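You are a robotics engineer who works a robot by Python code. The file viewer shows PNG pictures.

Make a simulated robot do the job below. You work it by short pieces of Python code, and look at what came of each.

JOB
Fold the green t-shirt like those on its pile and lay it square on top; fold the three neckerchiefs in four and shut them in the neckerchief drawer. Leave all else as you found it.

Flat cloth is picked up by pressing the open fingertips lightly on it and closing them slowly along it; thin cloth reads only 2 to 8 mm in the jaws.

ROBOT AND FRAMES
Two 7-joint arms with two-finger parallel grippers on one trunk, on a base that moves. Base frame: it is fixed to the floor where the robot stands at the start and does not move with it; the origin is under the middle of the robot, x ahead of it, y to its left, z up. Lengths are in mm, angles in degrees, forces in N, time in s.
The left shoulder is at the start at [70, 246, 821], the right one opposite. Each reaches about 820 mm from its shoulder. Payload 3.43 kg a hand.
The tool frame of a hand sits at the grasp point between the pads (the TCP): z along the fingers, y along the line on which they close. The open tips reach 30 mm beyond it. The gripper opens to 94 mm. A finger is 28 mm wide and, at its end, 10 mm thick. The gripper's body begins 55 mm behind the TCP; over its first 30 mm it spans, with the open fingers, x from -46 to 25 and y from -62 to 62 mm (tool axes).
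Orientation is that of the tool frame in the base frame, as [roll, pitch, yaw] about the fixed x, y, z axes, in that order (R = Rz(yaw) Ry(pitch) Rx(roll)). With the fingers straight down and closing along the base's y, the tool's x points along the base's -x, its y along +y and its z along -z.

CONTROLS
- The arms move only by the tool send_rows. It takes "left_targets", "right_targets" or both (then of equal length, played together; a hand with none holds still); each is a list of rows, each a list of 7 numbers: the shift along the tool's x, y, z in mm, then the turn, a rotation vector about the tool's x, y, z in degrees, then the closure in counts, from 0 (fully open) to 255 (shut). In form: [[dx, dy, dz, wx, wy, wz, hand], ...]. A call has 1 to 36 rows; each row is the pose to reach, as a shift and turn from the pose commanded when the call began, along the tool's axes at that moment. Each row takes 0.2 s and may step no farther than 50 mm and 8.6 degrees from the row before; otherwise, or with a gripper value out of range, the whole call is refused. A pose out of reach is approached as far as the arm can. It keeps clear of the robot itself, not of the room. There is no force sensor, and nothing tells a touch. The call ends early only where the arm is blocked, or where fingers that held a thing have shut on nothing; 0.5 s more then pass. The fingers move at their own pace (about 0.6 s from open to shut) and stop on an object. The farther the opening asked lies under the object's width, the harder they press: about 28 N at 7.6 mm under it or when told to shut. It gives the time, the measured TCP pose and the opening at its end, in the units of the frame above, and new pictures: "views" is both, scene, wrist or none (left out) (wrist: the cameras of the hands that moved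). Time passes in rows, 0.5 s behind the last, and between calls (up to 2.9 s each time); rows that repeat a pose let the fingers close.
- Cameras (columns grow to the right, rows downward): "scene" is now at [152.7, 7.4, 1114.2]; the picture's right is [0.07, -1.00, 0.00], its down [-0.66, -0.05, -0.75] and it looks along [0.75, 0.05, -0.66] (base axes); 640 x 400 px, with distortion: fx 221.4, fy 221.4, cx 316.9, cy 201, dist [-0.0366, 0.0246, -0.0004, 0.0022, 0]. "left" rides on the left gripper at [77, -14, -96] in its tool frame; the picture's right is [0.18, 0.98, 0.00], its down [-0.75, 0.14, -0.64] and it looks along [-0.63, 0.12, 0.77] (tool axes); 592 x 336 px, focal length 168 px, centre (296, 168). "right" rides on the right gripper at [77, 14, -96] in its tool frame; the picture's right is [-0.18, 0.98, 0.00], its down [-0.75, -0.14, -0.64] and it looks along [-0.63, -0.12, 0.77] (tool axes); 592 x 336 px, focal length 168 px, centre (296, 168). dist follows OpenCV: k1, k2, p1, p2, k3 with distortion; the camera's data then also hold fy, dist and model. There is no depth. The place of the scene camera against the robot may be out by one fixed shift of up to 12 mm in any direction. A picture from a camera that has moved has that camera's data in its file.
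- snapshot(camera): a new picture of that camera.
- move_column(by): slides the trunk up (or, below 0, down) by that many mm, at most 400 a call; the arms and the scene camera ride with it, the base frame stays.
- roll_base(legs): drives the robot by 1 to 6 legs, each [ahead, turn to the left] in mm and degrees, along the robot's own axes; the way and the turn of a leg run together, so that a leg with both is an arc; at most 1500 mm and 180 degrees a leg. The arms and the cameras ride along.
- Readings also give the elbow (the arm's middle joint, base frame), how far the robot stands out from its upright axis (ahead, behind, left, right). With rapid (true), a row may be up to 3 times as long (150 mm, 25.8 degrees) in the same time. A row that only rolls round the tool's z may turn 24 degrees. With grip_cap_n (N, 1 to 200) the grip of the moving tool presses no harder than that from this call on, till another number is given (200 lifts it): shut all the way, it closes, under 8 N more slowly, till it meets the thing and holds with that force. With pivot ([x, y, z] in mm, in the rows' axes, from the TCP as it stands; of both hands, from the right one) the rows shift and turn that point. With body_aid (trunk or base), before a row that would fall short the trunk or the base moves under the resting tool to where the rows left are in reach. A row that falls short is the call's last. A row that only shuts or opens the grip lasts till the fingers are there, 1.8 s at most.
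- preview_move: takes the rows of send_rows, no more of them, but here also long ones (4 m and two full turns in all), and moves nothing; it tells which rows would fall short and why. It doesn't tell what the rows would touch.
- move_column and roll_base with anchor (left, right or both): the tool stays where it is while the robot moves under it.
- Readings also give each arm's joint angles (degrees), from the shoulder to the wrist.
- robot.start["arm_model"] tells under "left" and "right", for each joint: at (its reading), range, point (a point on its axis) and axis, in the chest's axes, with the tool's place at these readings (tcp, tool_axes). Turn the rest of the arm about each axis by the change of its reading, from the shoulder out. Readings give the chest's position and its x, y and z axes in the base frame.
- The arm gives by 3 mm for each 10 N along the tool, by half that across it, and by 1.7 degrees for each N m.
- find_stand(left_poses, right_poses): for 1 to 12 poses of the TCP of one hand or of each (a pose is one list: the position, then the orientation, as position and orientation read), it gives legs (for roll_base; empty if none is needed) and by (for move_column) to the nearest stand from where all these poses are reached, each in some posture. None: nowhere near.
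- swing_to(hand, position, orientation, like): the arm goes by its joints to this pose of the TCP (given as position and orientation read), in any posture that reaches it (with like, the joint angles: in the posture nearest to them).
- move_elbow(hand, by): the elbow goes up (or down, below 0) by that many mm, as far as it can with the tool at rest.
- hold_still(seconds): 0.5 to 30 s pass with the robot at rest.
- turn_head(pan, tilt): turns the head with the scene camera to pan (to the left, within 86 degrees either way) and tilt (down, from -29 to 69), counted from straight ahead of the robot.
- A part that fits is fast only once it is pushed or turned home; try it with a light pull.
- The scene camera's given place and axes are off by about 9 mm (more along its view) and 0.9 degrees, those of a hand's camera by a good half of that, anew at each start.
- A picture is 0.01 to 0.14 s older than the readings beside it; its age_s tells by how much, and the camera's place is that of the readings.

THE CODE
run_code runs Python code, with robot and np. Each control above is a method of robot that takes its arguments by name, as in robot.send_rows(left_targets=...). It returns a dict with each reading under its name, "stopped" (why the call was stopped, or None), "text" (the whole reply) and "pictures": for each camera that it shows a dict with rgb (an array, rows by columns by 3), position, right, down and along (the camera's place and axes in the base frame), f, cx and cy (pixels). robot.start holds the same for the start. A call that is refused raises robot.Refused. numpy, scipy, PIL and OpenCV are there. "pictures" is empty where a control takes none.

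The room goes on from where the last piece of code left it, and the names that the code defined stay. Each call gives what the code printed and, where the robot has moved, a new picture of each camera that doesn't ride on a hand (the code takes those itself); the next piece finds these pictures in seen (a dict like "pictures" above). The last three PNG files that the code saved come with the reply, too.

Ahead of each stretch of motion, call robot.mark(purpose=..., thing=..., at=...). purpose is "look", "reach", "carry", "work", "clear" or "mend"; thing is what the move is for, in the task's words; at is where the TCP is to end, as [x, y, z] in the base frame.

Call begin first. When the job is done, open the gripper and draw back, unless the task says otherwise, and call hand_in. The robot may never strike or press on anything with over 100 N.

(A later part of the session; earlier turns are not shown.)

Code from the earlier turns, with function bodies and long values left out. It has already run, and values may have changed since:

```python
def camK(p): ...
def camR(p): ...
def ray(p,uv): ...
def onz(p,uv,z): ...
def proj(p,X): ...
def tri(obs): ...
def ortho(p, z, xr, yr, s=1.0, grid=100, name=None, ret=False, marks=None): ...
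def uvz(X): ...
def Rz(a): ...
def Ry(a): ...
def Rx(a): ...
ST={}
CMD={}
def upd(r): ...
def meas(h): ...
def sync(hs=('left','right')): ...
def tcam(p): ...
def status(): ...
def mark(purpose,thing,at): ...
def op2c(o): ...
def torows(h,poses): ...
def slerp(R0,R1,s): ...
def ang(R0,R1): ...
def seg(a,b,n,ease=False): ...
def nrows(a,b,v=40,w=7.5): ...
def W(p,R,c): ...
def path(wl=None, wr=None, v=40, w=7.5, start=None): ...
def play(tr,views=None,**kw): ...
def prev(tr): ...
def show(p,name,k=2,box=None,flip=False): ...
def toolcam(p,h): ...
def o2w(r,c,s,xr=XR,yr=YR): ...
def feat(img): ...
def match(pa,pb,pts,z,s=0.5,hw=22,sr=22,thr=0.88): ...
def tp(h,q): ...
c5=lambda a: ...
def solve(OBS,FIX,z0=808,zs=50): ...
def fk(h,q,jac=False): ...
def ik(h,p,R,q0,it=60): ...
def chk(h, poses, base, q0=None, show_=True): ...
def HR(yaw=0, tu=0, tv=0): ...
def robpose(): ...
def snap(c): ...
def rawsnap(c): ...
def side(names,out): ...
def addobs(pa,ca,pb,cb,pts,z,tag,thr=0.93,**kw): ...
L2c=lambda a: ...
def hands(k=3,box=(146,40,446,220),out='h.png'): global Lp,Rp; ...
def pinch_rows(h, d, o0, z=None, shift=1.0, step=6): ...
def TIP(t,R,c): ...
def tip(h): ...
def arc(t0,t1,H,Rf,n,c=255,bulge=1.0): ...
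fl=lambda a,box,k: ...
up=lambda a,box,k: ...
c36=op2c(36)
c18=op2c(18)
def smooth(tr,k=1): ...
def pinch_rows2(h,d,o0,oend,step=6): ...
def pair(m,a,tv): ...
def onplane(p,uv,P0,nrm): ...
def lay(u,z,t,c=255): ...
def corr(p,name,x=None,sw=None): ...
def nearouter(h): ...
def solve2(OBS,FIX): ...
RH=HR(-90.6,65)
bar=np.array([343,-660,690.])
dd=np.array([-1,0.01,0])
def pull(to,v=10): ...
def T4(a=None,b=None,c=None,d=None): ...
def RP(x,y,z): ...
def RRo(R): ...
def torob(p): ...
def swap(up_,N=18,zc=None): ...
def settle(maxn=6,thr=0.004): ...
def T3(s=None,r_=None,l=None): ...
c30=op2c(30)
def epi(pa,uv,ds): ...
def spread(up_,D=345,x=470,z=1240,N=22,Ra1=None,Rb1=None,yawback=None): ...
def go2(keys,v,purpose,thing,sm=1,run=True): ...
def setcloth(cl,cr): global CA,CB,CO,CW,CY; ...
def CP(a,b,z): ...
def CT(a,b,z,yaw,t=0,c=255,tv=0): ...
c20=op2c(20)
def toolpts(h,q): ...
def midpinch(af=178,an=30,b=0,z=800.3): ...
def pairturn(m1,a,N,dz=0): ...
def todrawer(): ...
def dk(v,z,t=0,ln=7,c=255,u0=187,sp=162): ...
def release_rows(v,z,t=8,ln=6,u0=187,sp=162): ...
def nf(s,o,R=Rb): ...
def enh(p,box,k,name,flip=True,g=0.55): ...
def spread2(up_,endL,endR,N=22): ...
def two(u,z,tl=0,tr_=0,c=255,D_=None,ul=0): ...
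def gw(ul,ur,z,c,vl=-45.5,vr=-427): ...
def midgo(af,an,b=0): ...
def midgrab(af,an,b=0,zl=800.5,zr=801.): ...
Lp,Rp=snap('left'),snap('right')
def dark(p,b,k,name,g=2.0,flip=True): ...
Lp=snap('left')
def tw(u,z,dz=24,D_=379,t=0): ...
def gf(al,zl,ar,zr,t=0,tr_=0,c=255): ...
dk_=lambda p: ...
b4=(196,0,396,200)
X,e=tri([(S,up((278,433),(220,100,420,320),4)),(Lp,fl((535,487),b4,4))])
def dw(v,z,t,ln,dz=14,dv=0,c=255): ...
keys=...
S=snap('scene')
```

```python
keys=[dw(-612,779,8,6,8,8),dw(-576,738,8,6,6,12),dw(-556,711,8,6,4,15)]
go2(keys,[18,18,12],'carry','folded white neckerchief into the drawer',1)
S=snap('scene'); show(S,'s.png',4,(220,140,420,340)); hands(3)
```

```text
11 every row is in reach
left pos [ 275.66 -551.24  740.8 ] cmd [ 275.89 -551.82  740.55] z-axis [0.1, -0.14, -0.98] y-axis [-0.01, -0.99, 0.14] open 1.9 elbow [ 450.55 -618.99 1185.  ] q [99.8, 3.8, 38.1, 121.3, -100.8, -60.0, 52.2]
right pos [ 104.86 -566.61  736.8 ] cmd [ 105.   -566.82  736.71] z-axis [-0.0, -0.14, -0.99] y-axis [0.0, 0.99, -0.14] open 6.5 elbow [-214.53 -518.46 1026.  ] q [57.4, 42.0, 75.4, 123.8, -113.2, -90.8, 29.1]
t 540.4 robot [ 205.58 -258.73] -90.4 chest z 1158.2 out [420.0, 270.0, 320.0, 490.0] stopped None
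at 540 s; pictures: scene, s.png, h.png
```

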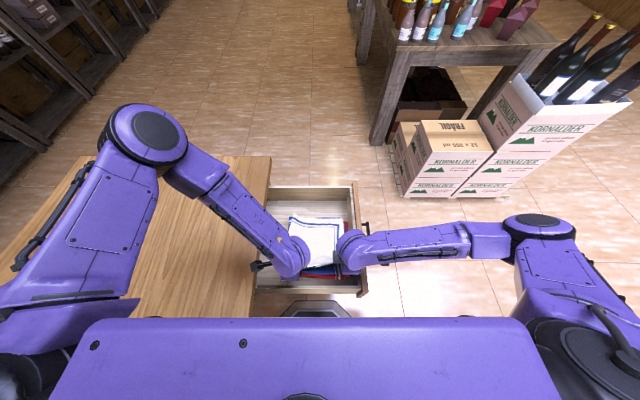

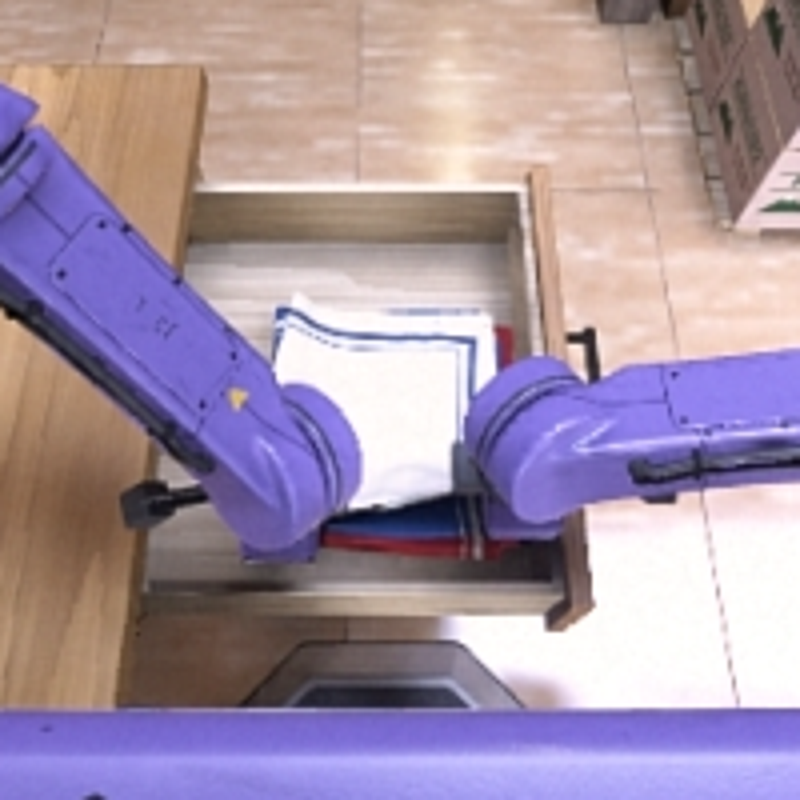

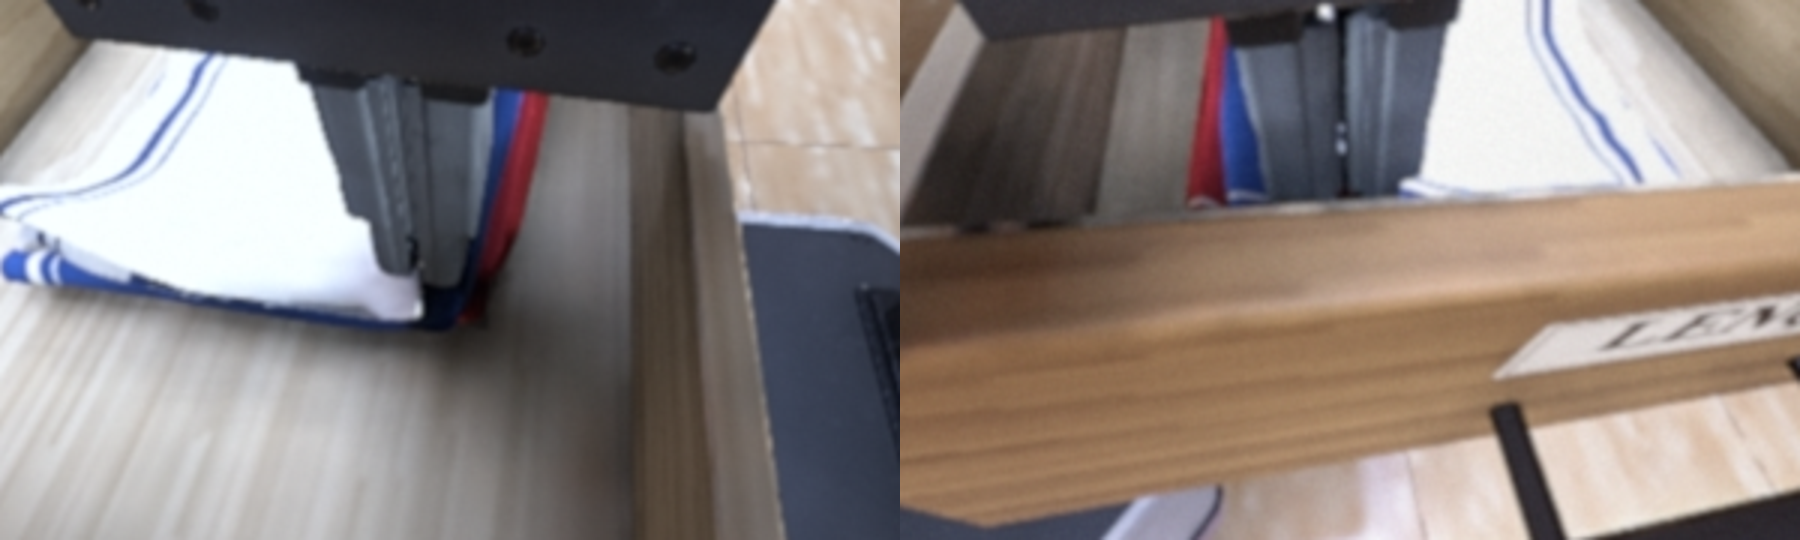

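```python
keys=[dw(-553,710,8,6,4,15,c18),dw(-548,710,8,6,3,12,c20),dw(-535,715,4,6,6,-3,c20),dw(-535,770,2,6,4,-3,c20),dw(-575,870,0,3,0,0,c30)]
keys.append((TIP(RP(360,230,980),RRo(HR(-85)),c30),TIP([10,-630,900],HR(-25,10),c30)))
go2(keys,[-2,-1,-4,30,40,40],'clear','white neckerchief in the drawer',1)
S=snap('scene'); show(S,'s.png',5,(240,160,400,320)); hands(3)
ortho(S,688,(40,400),(-850,-480),2,name='o.png',grid=50)
```

```text
17 every row is in reach
left pos [ 432.13 -619.71 1010.3 ] cmd [ 433.06 -620.33 1010.  ] z-axis [-0.0, 0.01, -1.0] y-axis [0.08, -1.0, -0.01] open 29.9 elbow [ 699.71 -429.64 1271.  ] q [147.6, 62.9, 38.7, 135.4, -44.4, -91.0, 0.9]
right pos [   4.04 -629.96  929.9 ] cmd [   4.79 -630.    929.54] z-axis [0.17, 0.0, -0.98] y-axis [0.42, 0.91, 0.08] open 29.6 elbow [-306.83 -442.34 1134.  ] q [76.9, 71.4, 95.6, 132.8, -64.1, -94.8, 24.0]
t 544.5 robot [ 205.58 -258.73] -90.4 chest z 1158.0 out [430.0, 270.0, 570.0, 580.0] stopped None
at 544 s; pictures: scene, s.png, h.png, o.png
```

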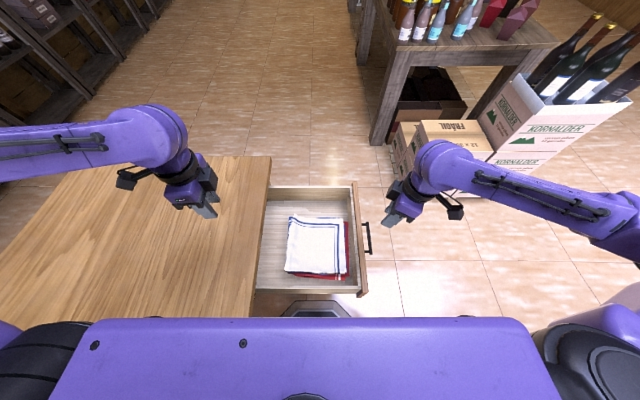

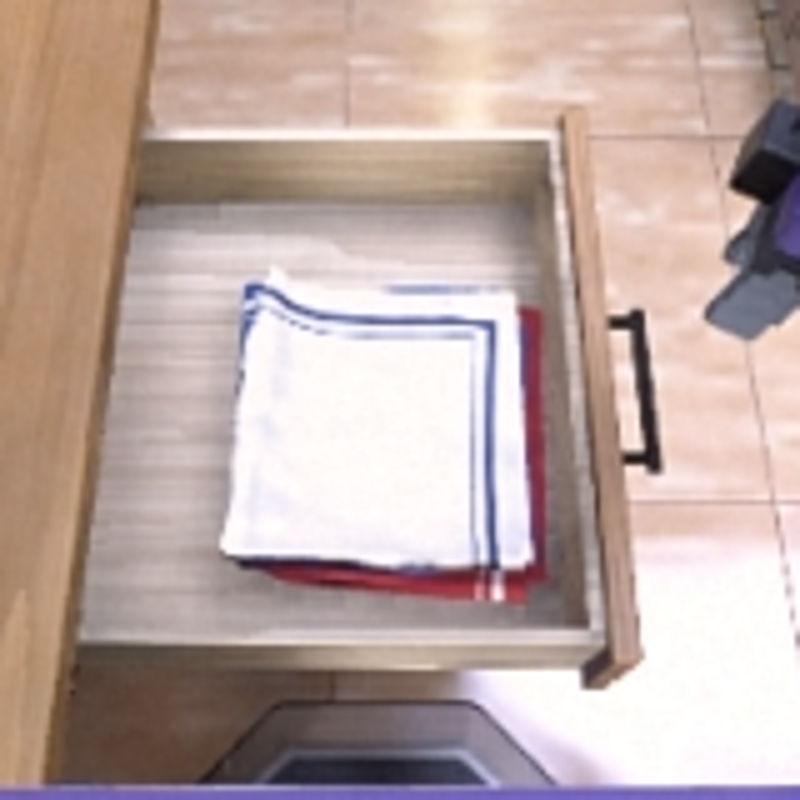

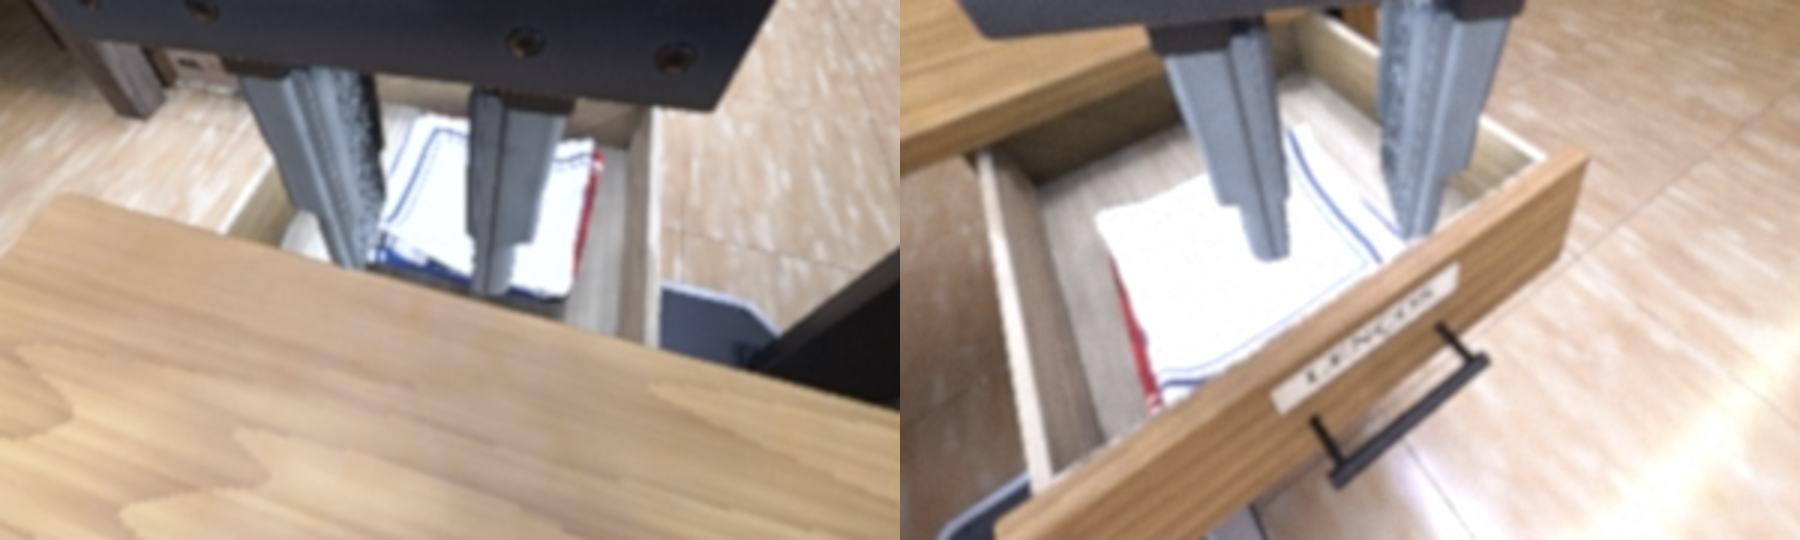

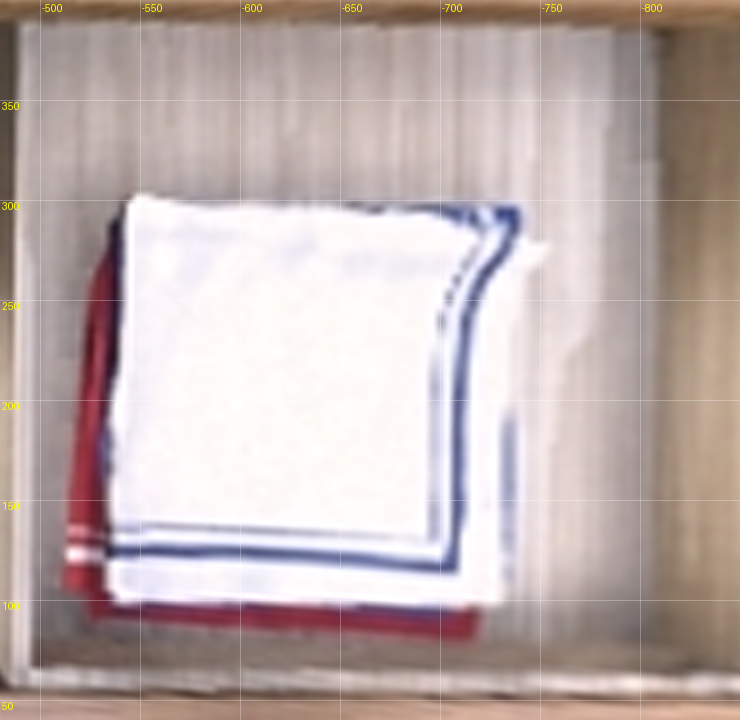

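```python
bh=(146,40,446,220); bs=(240,160,400,320)
print('far-left',tri([(S,up((275,268),bs,5)),(Rp,fl((409,124),bh,3))]))
print('near-left',tri([(S,up((222,548),bs,5)),(Rp,fl((198,212),bh,3))]))
h1,e1=tri([(S,up((637,311),bs,5)),(Rp,fl((586,357),bh,3))]); h2,e2=tri([(S,up((656,472),bs,5)),(Rp,fl((434,484),bh,3))]); print(h1,e1,h2,e2,(h1+h2)/2)
print(bar,bar+333*dd, RH.round(2))
dark(Lp,(246,110,346,190),11,'l.png',2.5); dark(Rp,(256,110,396,210),8,'r.png',3)
```

```text
far-left (array([ 272.76, -745.46,  709.02]), [array([ 0. , -0.7]), array([ 0.6, -0.7])])
near-left (array([ 299.59, -545.64,  705.58]), [array([-0.2, -0.6]), array([ 0.6, -0.6])])
[  11.04 -714.43  694.06] [array([-0. , -0.4]), array([ 0.4, -0.6])] [  12.15 -597.62  689.08] [array([-0.3, -0.5]), array([ 0.6, -1.3])] [  11.59 -656.03  691.57]
[ 343. -660.  690.] [  10.   -656.67  690.  ] [[ 0.    0.42  0.91]
 [ 1.   -0.01  0.  ]
 [ 0.01  0.91 -0.42]]
at 544 s; pictures: l.png, r.png
```

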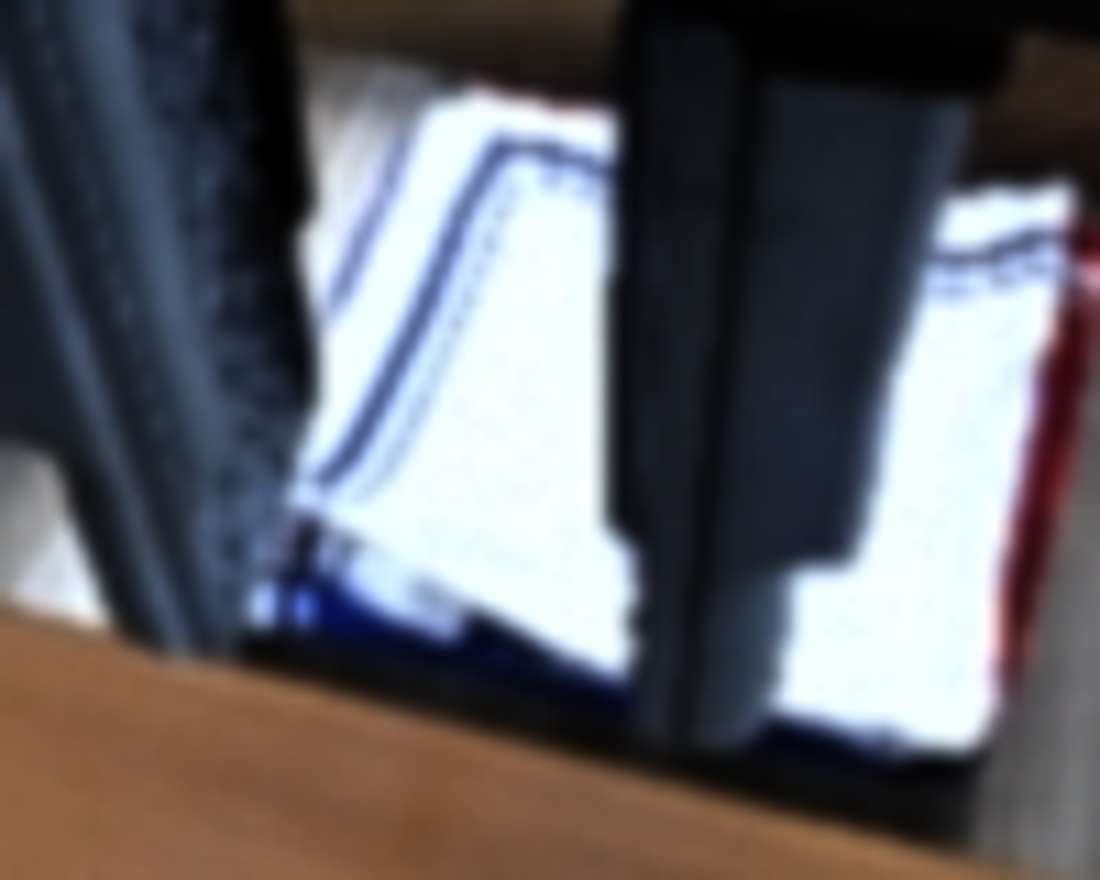

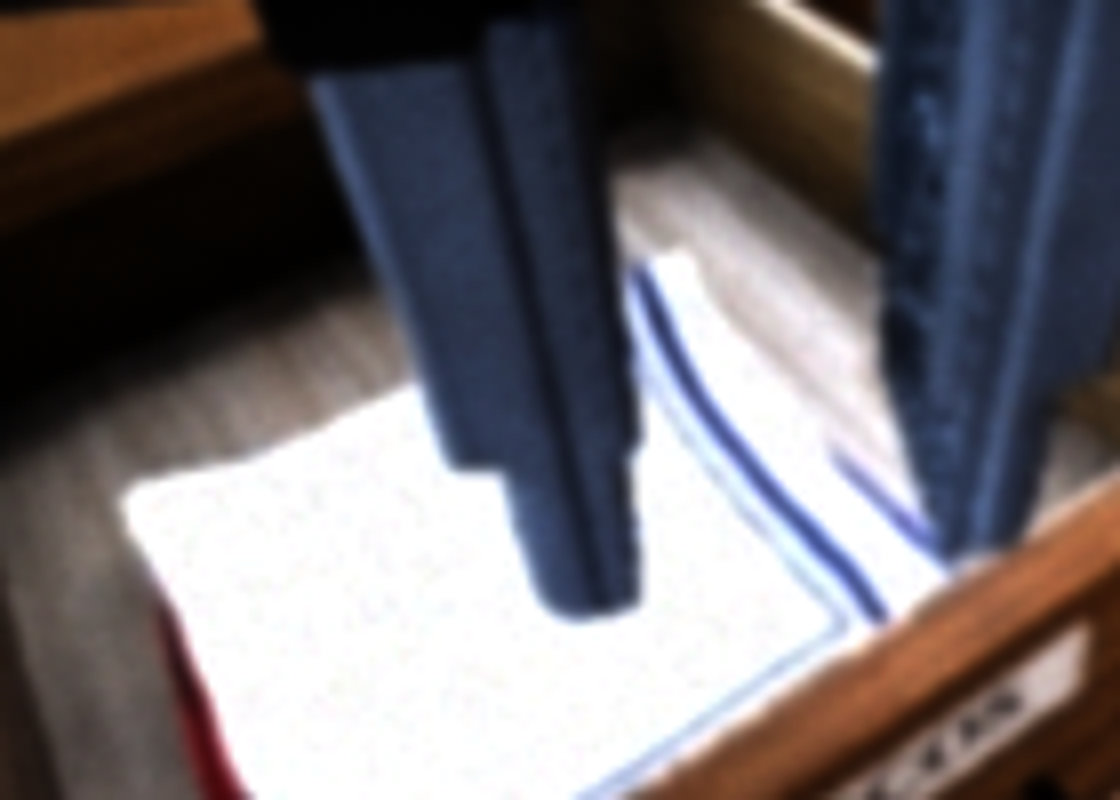

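```python
b0=bar+333*dd; g=b0+14*RH[:,2]
tr=smooth(path(None,[TIP([-50,-650,790],HR(-62,40),c30),TIP(g-55*RH[:,2],RH,c30),TIP(g,RH,c30)],v=[32,26,18]),1); t=prev(tr); print(len(tr['right']),t)
print(prev(path(None,[TIP(g,RH,c30),TIP(g-342*dd,RH,c30)],v=30)))
if 'every row' in t:
    mark('reach','handle of the neckerchief drawer',tr['right'][-1][0]); play(tr); status()
    Rp=snap('right'); show(Rp,'r.png',4,(166,20,426,240),True)
```

```text
17 every row is in reach
every row is in reach
left pos [ 432.55 -620.   1010.1 ] cmd [ 433.06 -620.33 1010.  ] z-axis [0.0, 0.0, -1.0] y-axis [0.08, -1.0, -0.0] open 29.9 elbow [ 699.31 -430.56 1272.  ] q [147.4, 62.6, 38.7, 135.3, -44.6, -90.9, 1.0]
right pos [  -4.71 -656.36  696.4 ] cmd [  -4.5  -656.67  696.76] z-axis [0.91, 0.0, -0.42] y-axis [0.42, -0.01, 0.91] open 29.6 elbow [-268.11 -446.09 1022.  ] q [41.6, 57.0, 89.0, 78.0, -4.0, -60.4, -22.0]
t 548.5 robot [ 205.58 -258.73] -90.4 chest z 1158.7 out [460.0, 270.0, 570.0, 540.0] stopped None
at 548 s; pictures: scene, r.png
```

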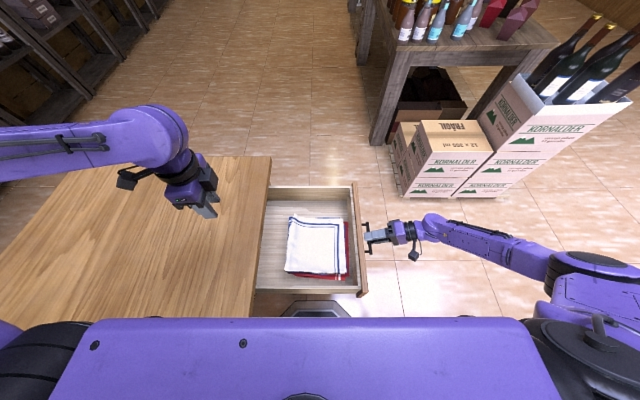

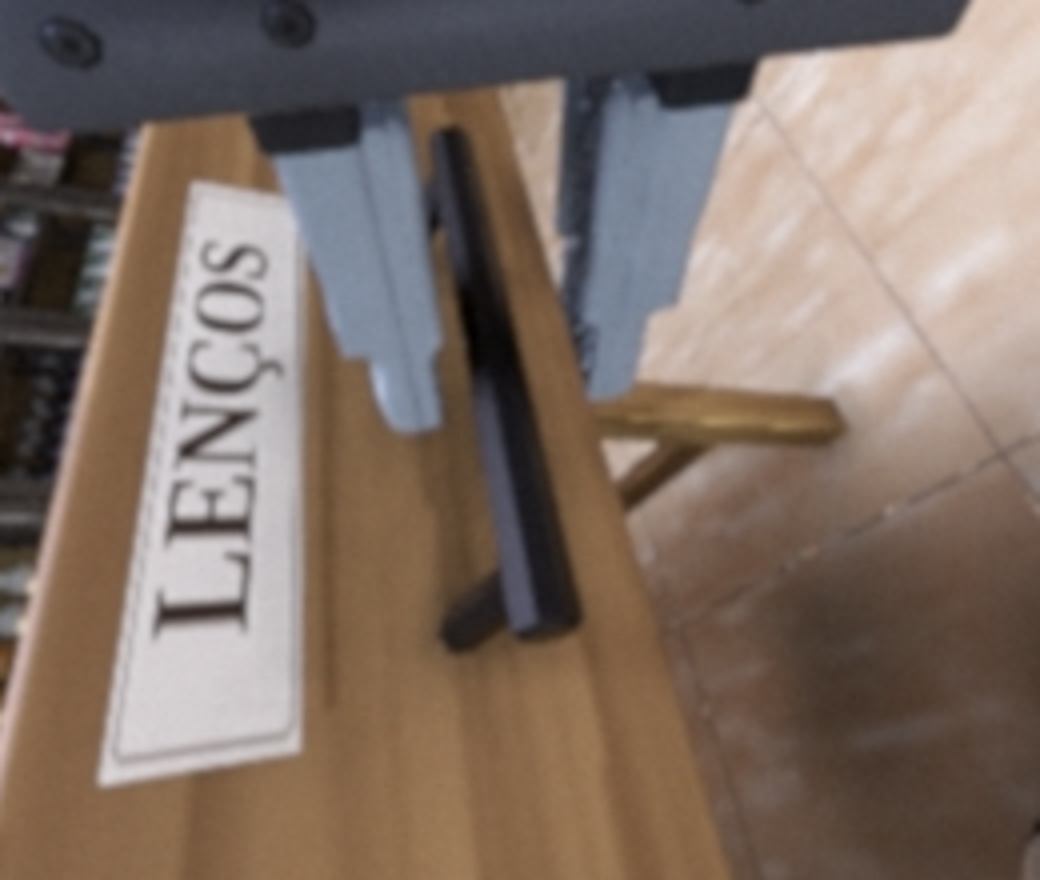

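```python
g1=g+1.5*RH[:,1]
tr={'right':[TIP(g1,RH,op2c(14))]+[TIP(g1,RH,255)]*2}
ss=[8,22,42,68,98,128,158,188,218,246,272,294,311,323,331,335]
tr['right']+=[TIP(g1-s*dd,RH,255) for s in ss]
mark('work','shut the neckerchief drawer',tr['right'][-1][0]); play(tr); status()
print('lag',(CMD['right'][0]-meas('right')[0]).round(1),'closed TCP',(bar+14*RH[:,2]-30*RH[:,2]).round(1))
S=snap('scene'); Rp=snap('right'); show(Rp,'r.png',2,None,True); show(S,'s.png',5,(200,160,360,320))
```

```text
left pos [ 430.96 -619.64 1010.7 ] cmd [ 433.06 -620.33 1010.  ] z-axis [0.0, 0.0, -1.0] y-axis [0.08, -1.0, -0.0] open 29.9 elbow [ 699.31 -430.56 1272.  ] q [147.5, 62.6, 38.7, 135.3, -44.4, -91.0, 1.0]
right pos [ 324.38 -660.64  699.5 ] cmd [ 331.13 -660.04  698.12] z-axis [0.91, 0.0, -0.42] y-axis [0.42, -0.01, 0.91] open 11.0 elbow [ -98.14 -534.17  962.  ] q [47.6, 16.8, 80.7, 71.6, -21.3, -23.4, -13.1]
t 552.9 robot [ 205.58 -258.73] -90.4 chest z 1157.9 out [460.0, 270.0, 570.0, 380.0] stopped None
lag [ 6.8  0.6 -1.4] closed TCP [ 328.5 -660.   696.8]
at 553 s; pictures: scene, r.png, s.png
```

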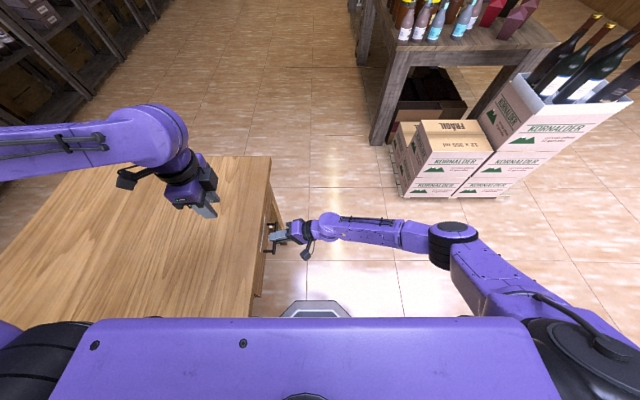

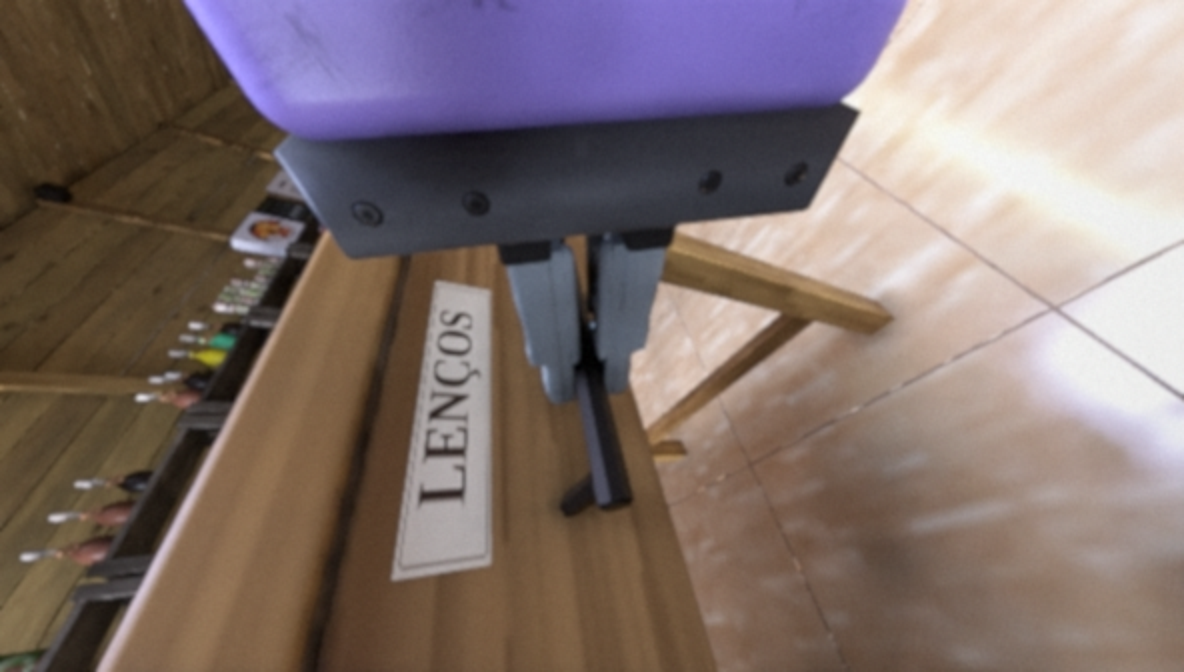

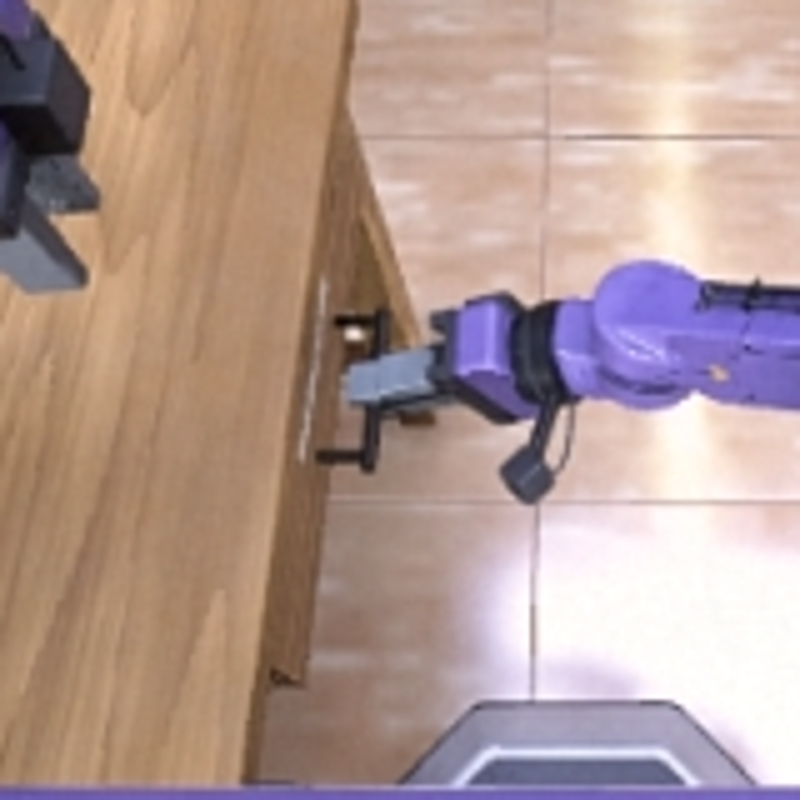

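```python
mark('work','shut the neckerchief drawer',TIP(g1-343*dd,RH,255)[0])
play({'right':[TIP(g1-s*dd,RH,255) for s in (339,343)]}); print(meas('right')[0],(CMD['right'][0]-meas('right')[0]).round(1),ST['stopped'])
S=snap('scene'); Rp=snap('right'); show(Rp,'r.png',2,None,True); show(S,'s.png',5,(200,160,360,320))
```

```text
[ 327.33 -660.61  699.4 ] [11.8  0.5 -1.3] None
at 554 s; pictures: scene, r.png, s.png
```

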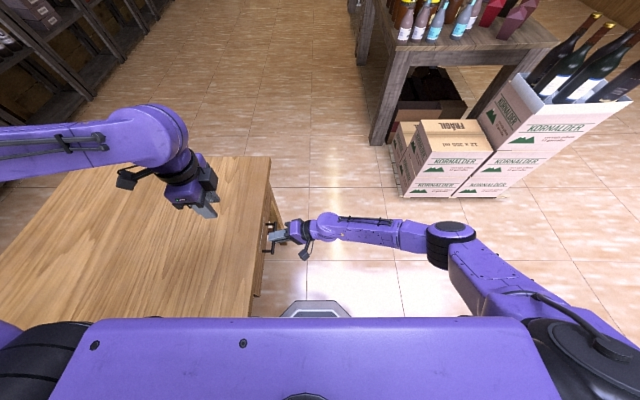

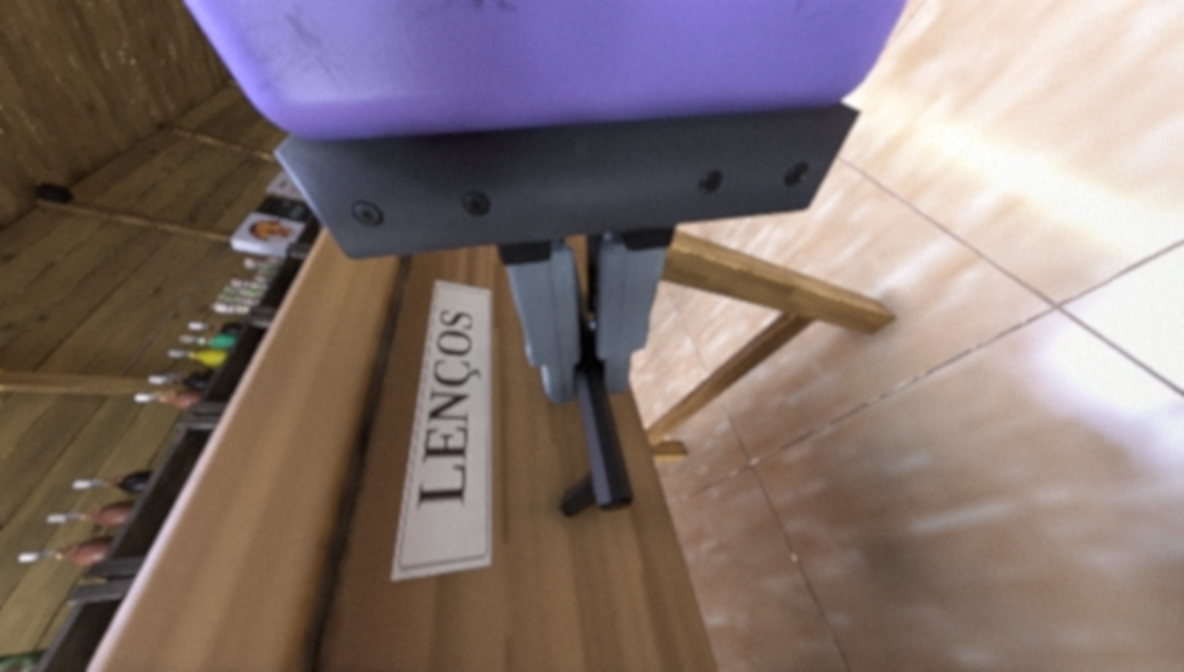

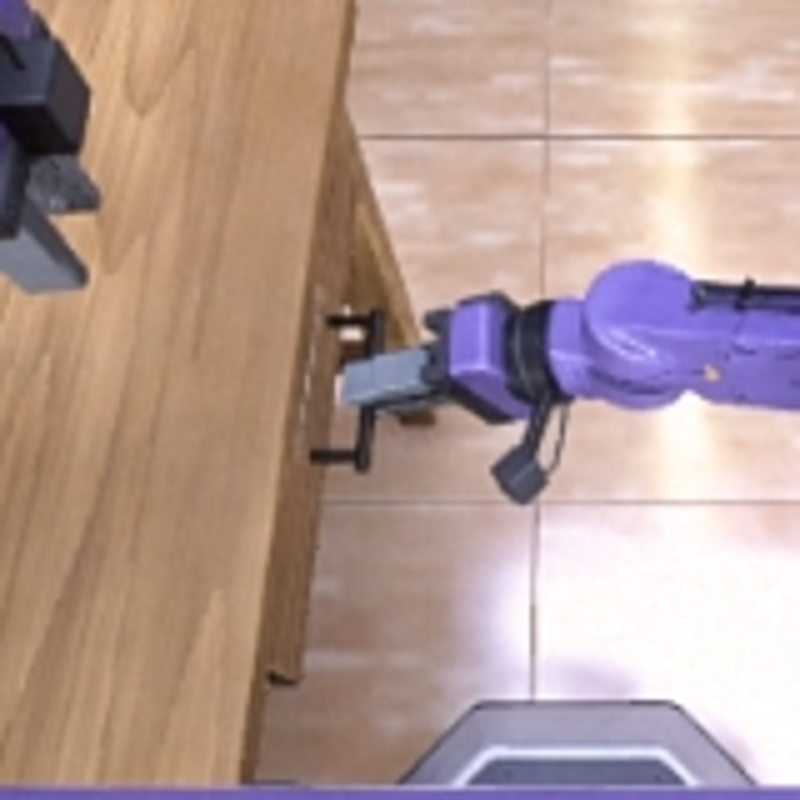

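```python
gc=g1-333*dd
tr={'right':[TIP(gc,RH,255),TIP(gc,RH,op2c(22)),TIP(gc,RH,c30)]}
tr['right']+=path(None,[TIP(gc-60*RH[:,2],RH,c36),TIP([170,-650,800],HR(-90,45),0),TIP([90,-630,930],HR(-70,20),0)],v=[20,35,40],start={'right':tr['right'][-1]})['right']
n=len(tr['right']); p,R,c=CMD['left']; tr['left']=[(p,R,c)]*3+seg((p,R,c),(p,R,0.),n-3)
t=prev(tr); print(n,t)
if 'every row' in t:
    mark('clear','neckerchief drawer',tr['right'][-1][0]); play(tr); status()
    S=snap('scene'); Rp=snap('right'); show(Rp,'r.png',2.5,None,True); show(S,'s.png',5,(200,160,360,320))
```

```text
16 every row is in reach
left pos [ 432.76 -620.53 1009.6 ] cmd [ 433.06 -620.33 1010.  ] z-axis [0.0, 0.0, -1.0] y-axis [0.08, -1.0, -0.0] open 94.0 elbow [ 699.31 -430.56 1272.  ] q [147.6, 62.5, 38.6, 135.2, -44.5, -90.9, 0.8]
right pos [  79.25 -629.51  957.7 ] cmd [  79.74 -630.    958.19] z-axis [0.34, -0.0, -0.94] y-axis [0.88, 0.34, 0.32] open 94.0 elbow [-173.34 -476.39 1369.  ] q [150.5, 29.3, 22.5, 132.5, -26.6, -32.7, 26.5]
t 557.7 robot [ 205.58 -258.73] -90.4 chest z 1157.9 out [430.0, 270.0, 570.0, 450.0] stopped None
at 558 s; pictures: scene, r.png, s.png
```

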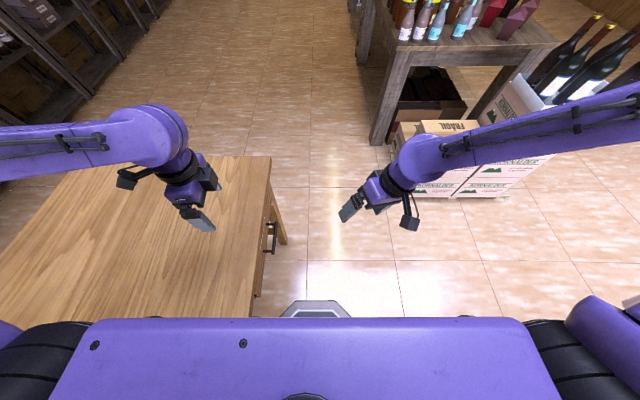

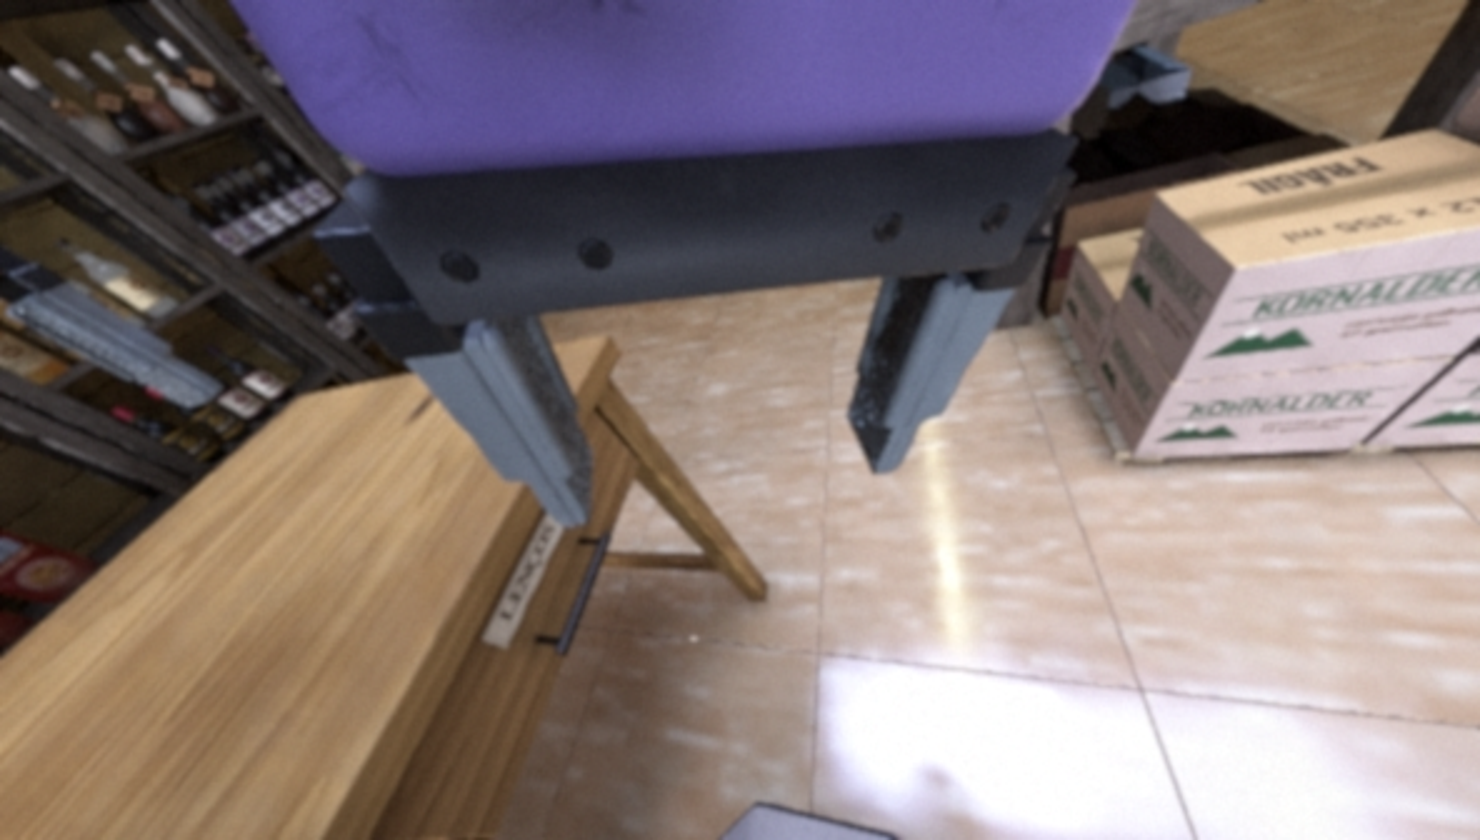

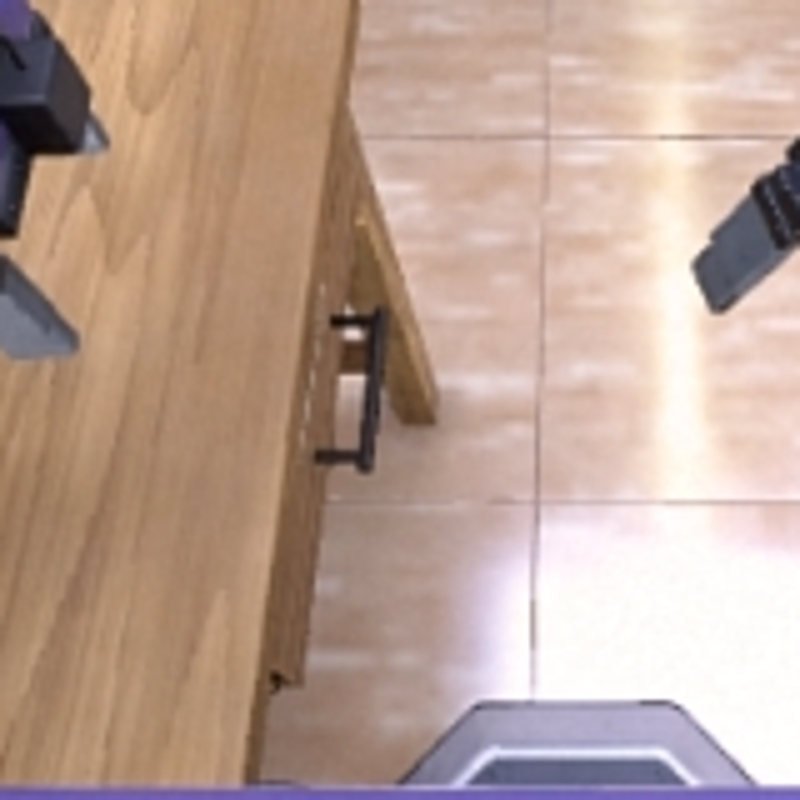

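```python
bs=(200,160,360,320); br=(0,0,592,336)
a,ea=tri([(S,up((381,309),bs,5)),(Rp,fl((606,535),br,2.5))]); b,eb=tri([(S,up((366,470),bs,5)),(Rp,fl((562,653),br,2.5))])
print(a,ea,b,eb,(a+b)/2,'shut at first:',bar)
print(onz(S,up((381,309),bs,5),691),onz(S,up((366,470),bs,5),691))
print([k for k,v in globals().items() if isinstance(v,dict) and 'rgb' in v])
Lp=snap('left'); show(Lp,'l.png',2,None,True)
```

```text
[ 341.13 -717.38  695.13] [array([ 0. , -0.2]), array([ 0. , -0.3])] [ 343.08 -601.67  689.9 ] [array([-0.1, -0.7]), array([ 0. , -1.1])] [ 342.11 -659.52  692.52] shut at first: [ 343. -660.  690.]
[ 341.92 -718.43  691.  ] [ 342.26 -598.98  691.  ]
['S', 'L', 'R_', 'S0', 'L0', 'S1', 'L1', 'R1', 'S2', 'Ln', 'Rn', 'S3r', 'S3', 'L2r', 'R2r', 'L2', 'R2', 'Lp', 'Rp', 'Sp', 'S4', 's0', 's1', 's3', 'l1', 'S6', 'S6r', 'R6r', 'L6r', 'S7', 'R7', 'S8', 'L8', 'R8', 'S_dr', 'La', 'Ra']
at 558 s; pictures: l.png
```

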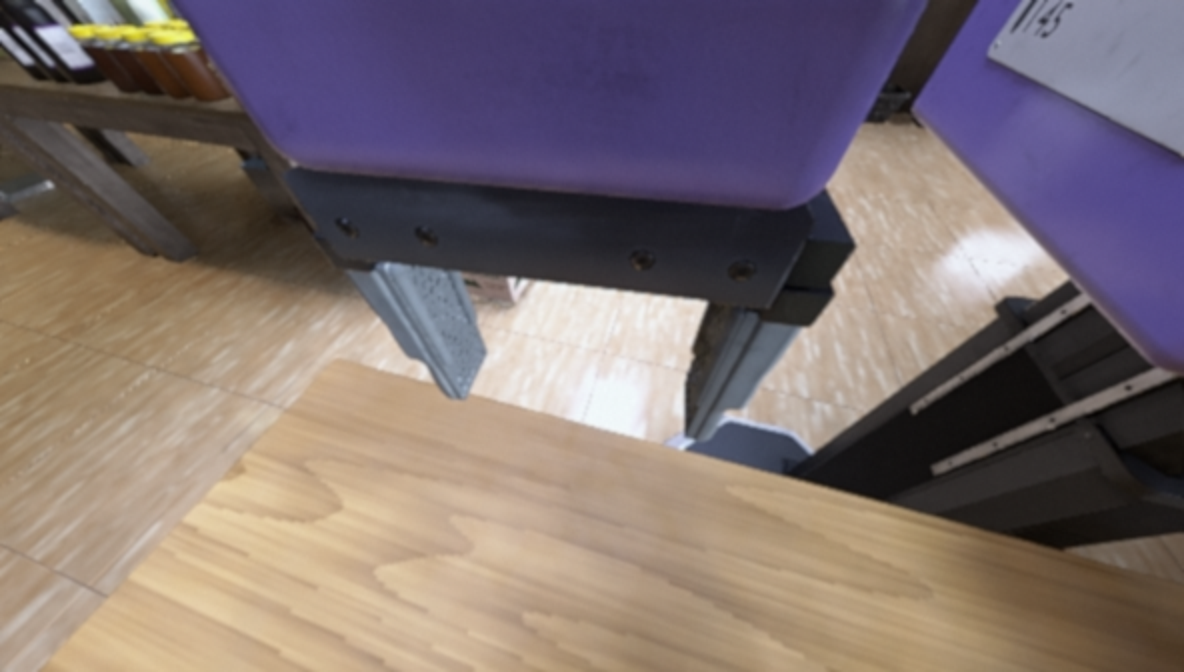

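Request:
hand_in()

```text
Handed in.
```

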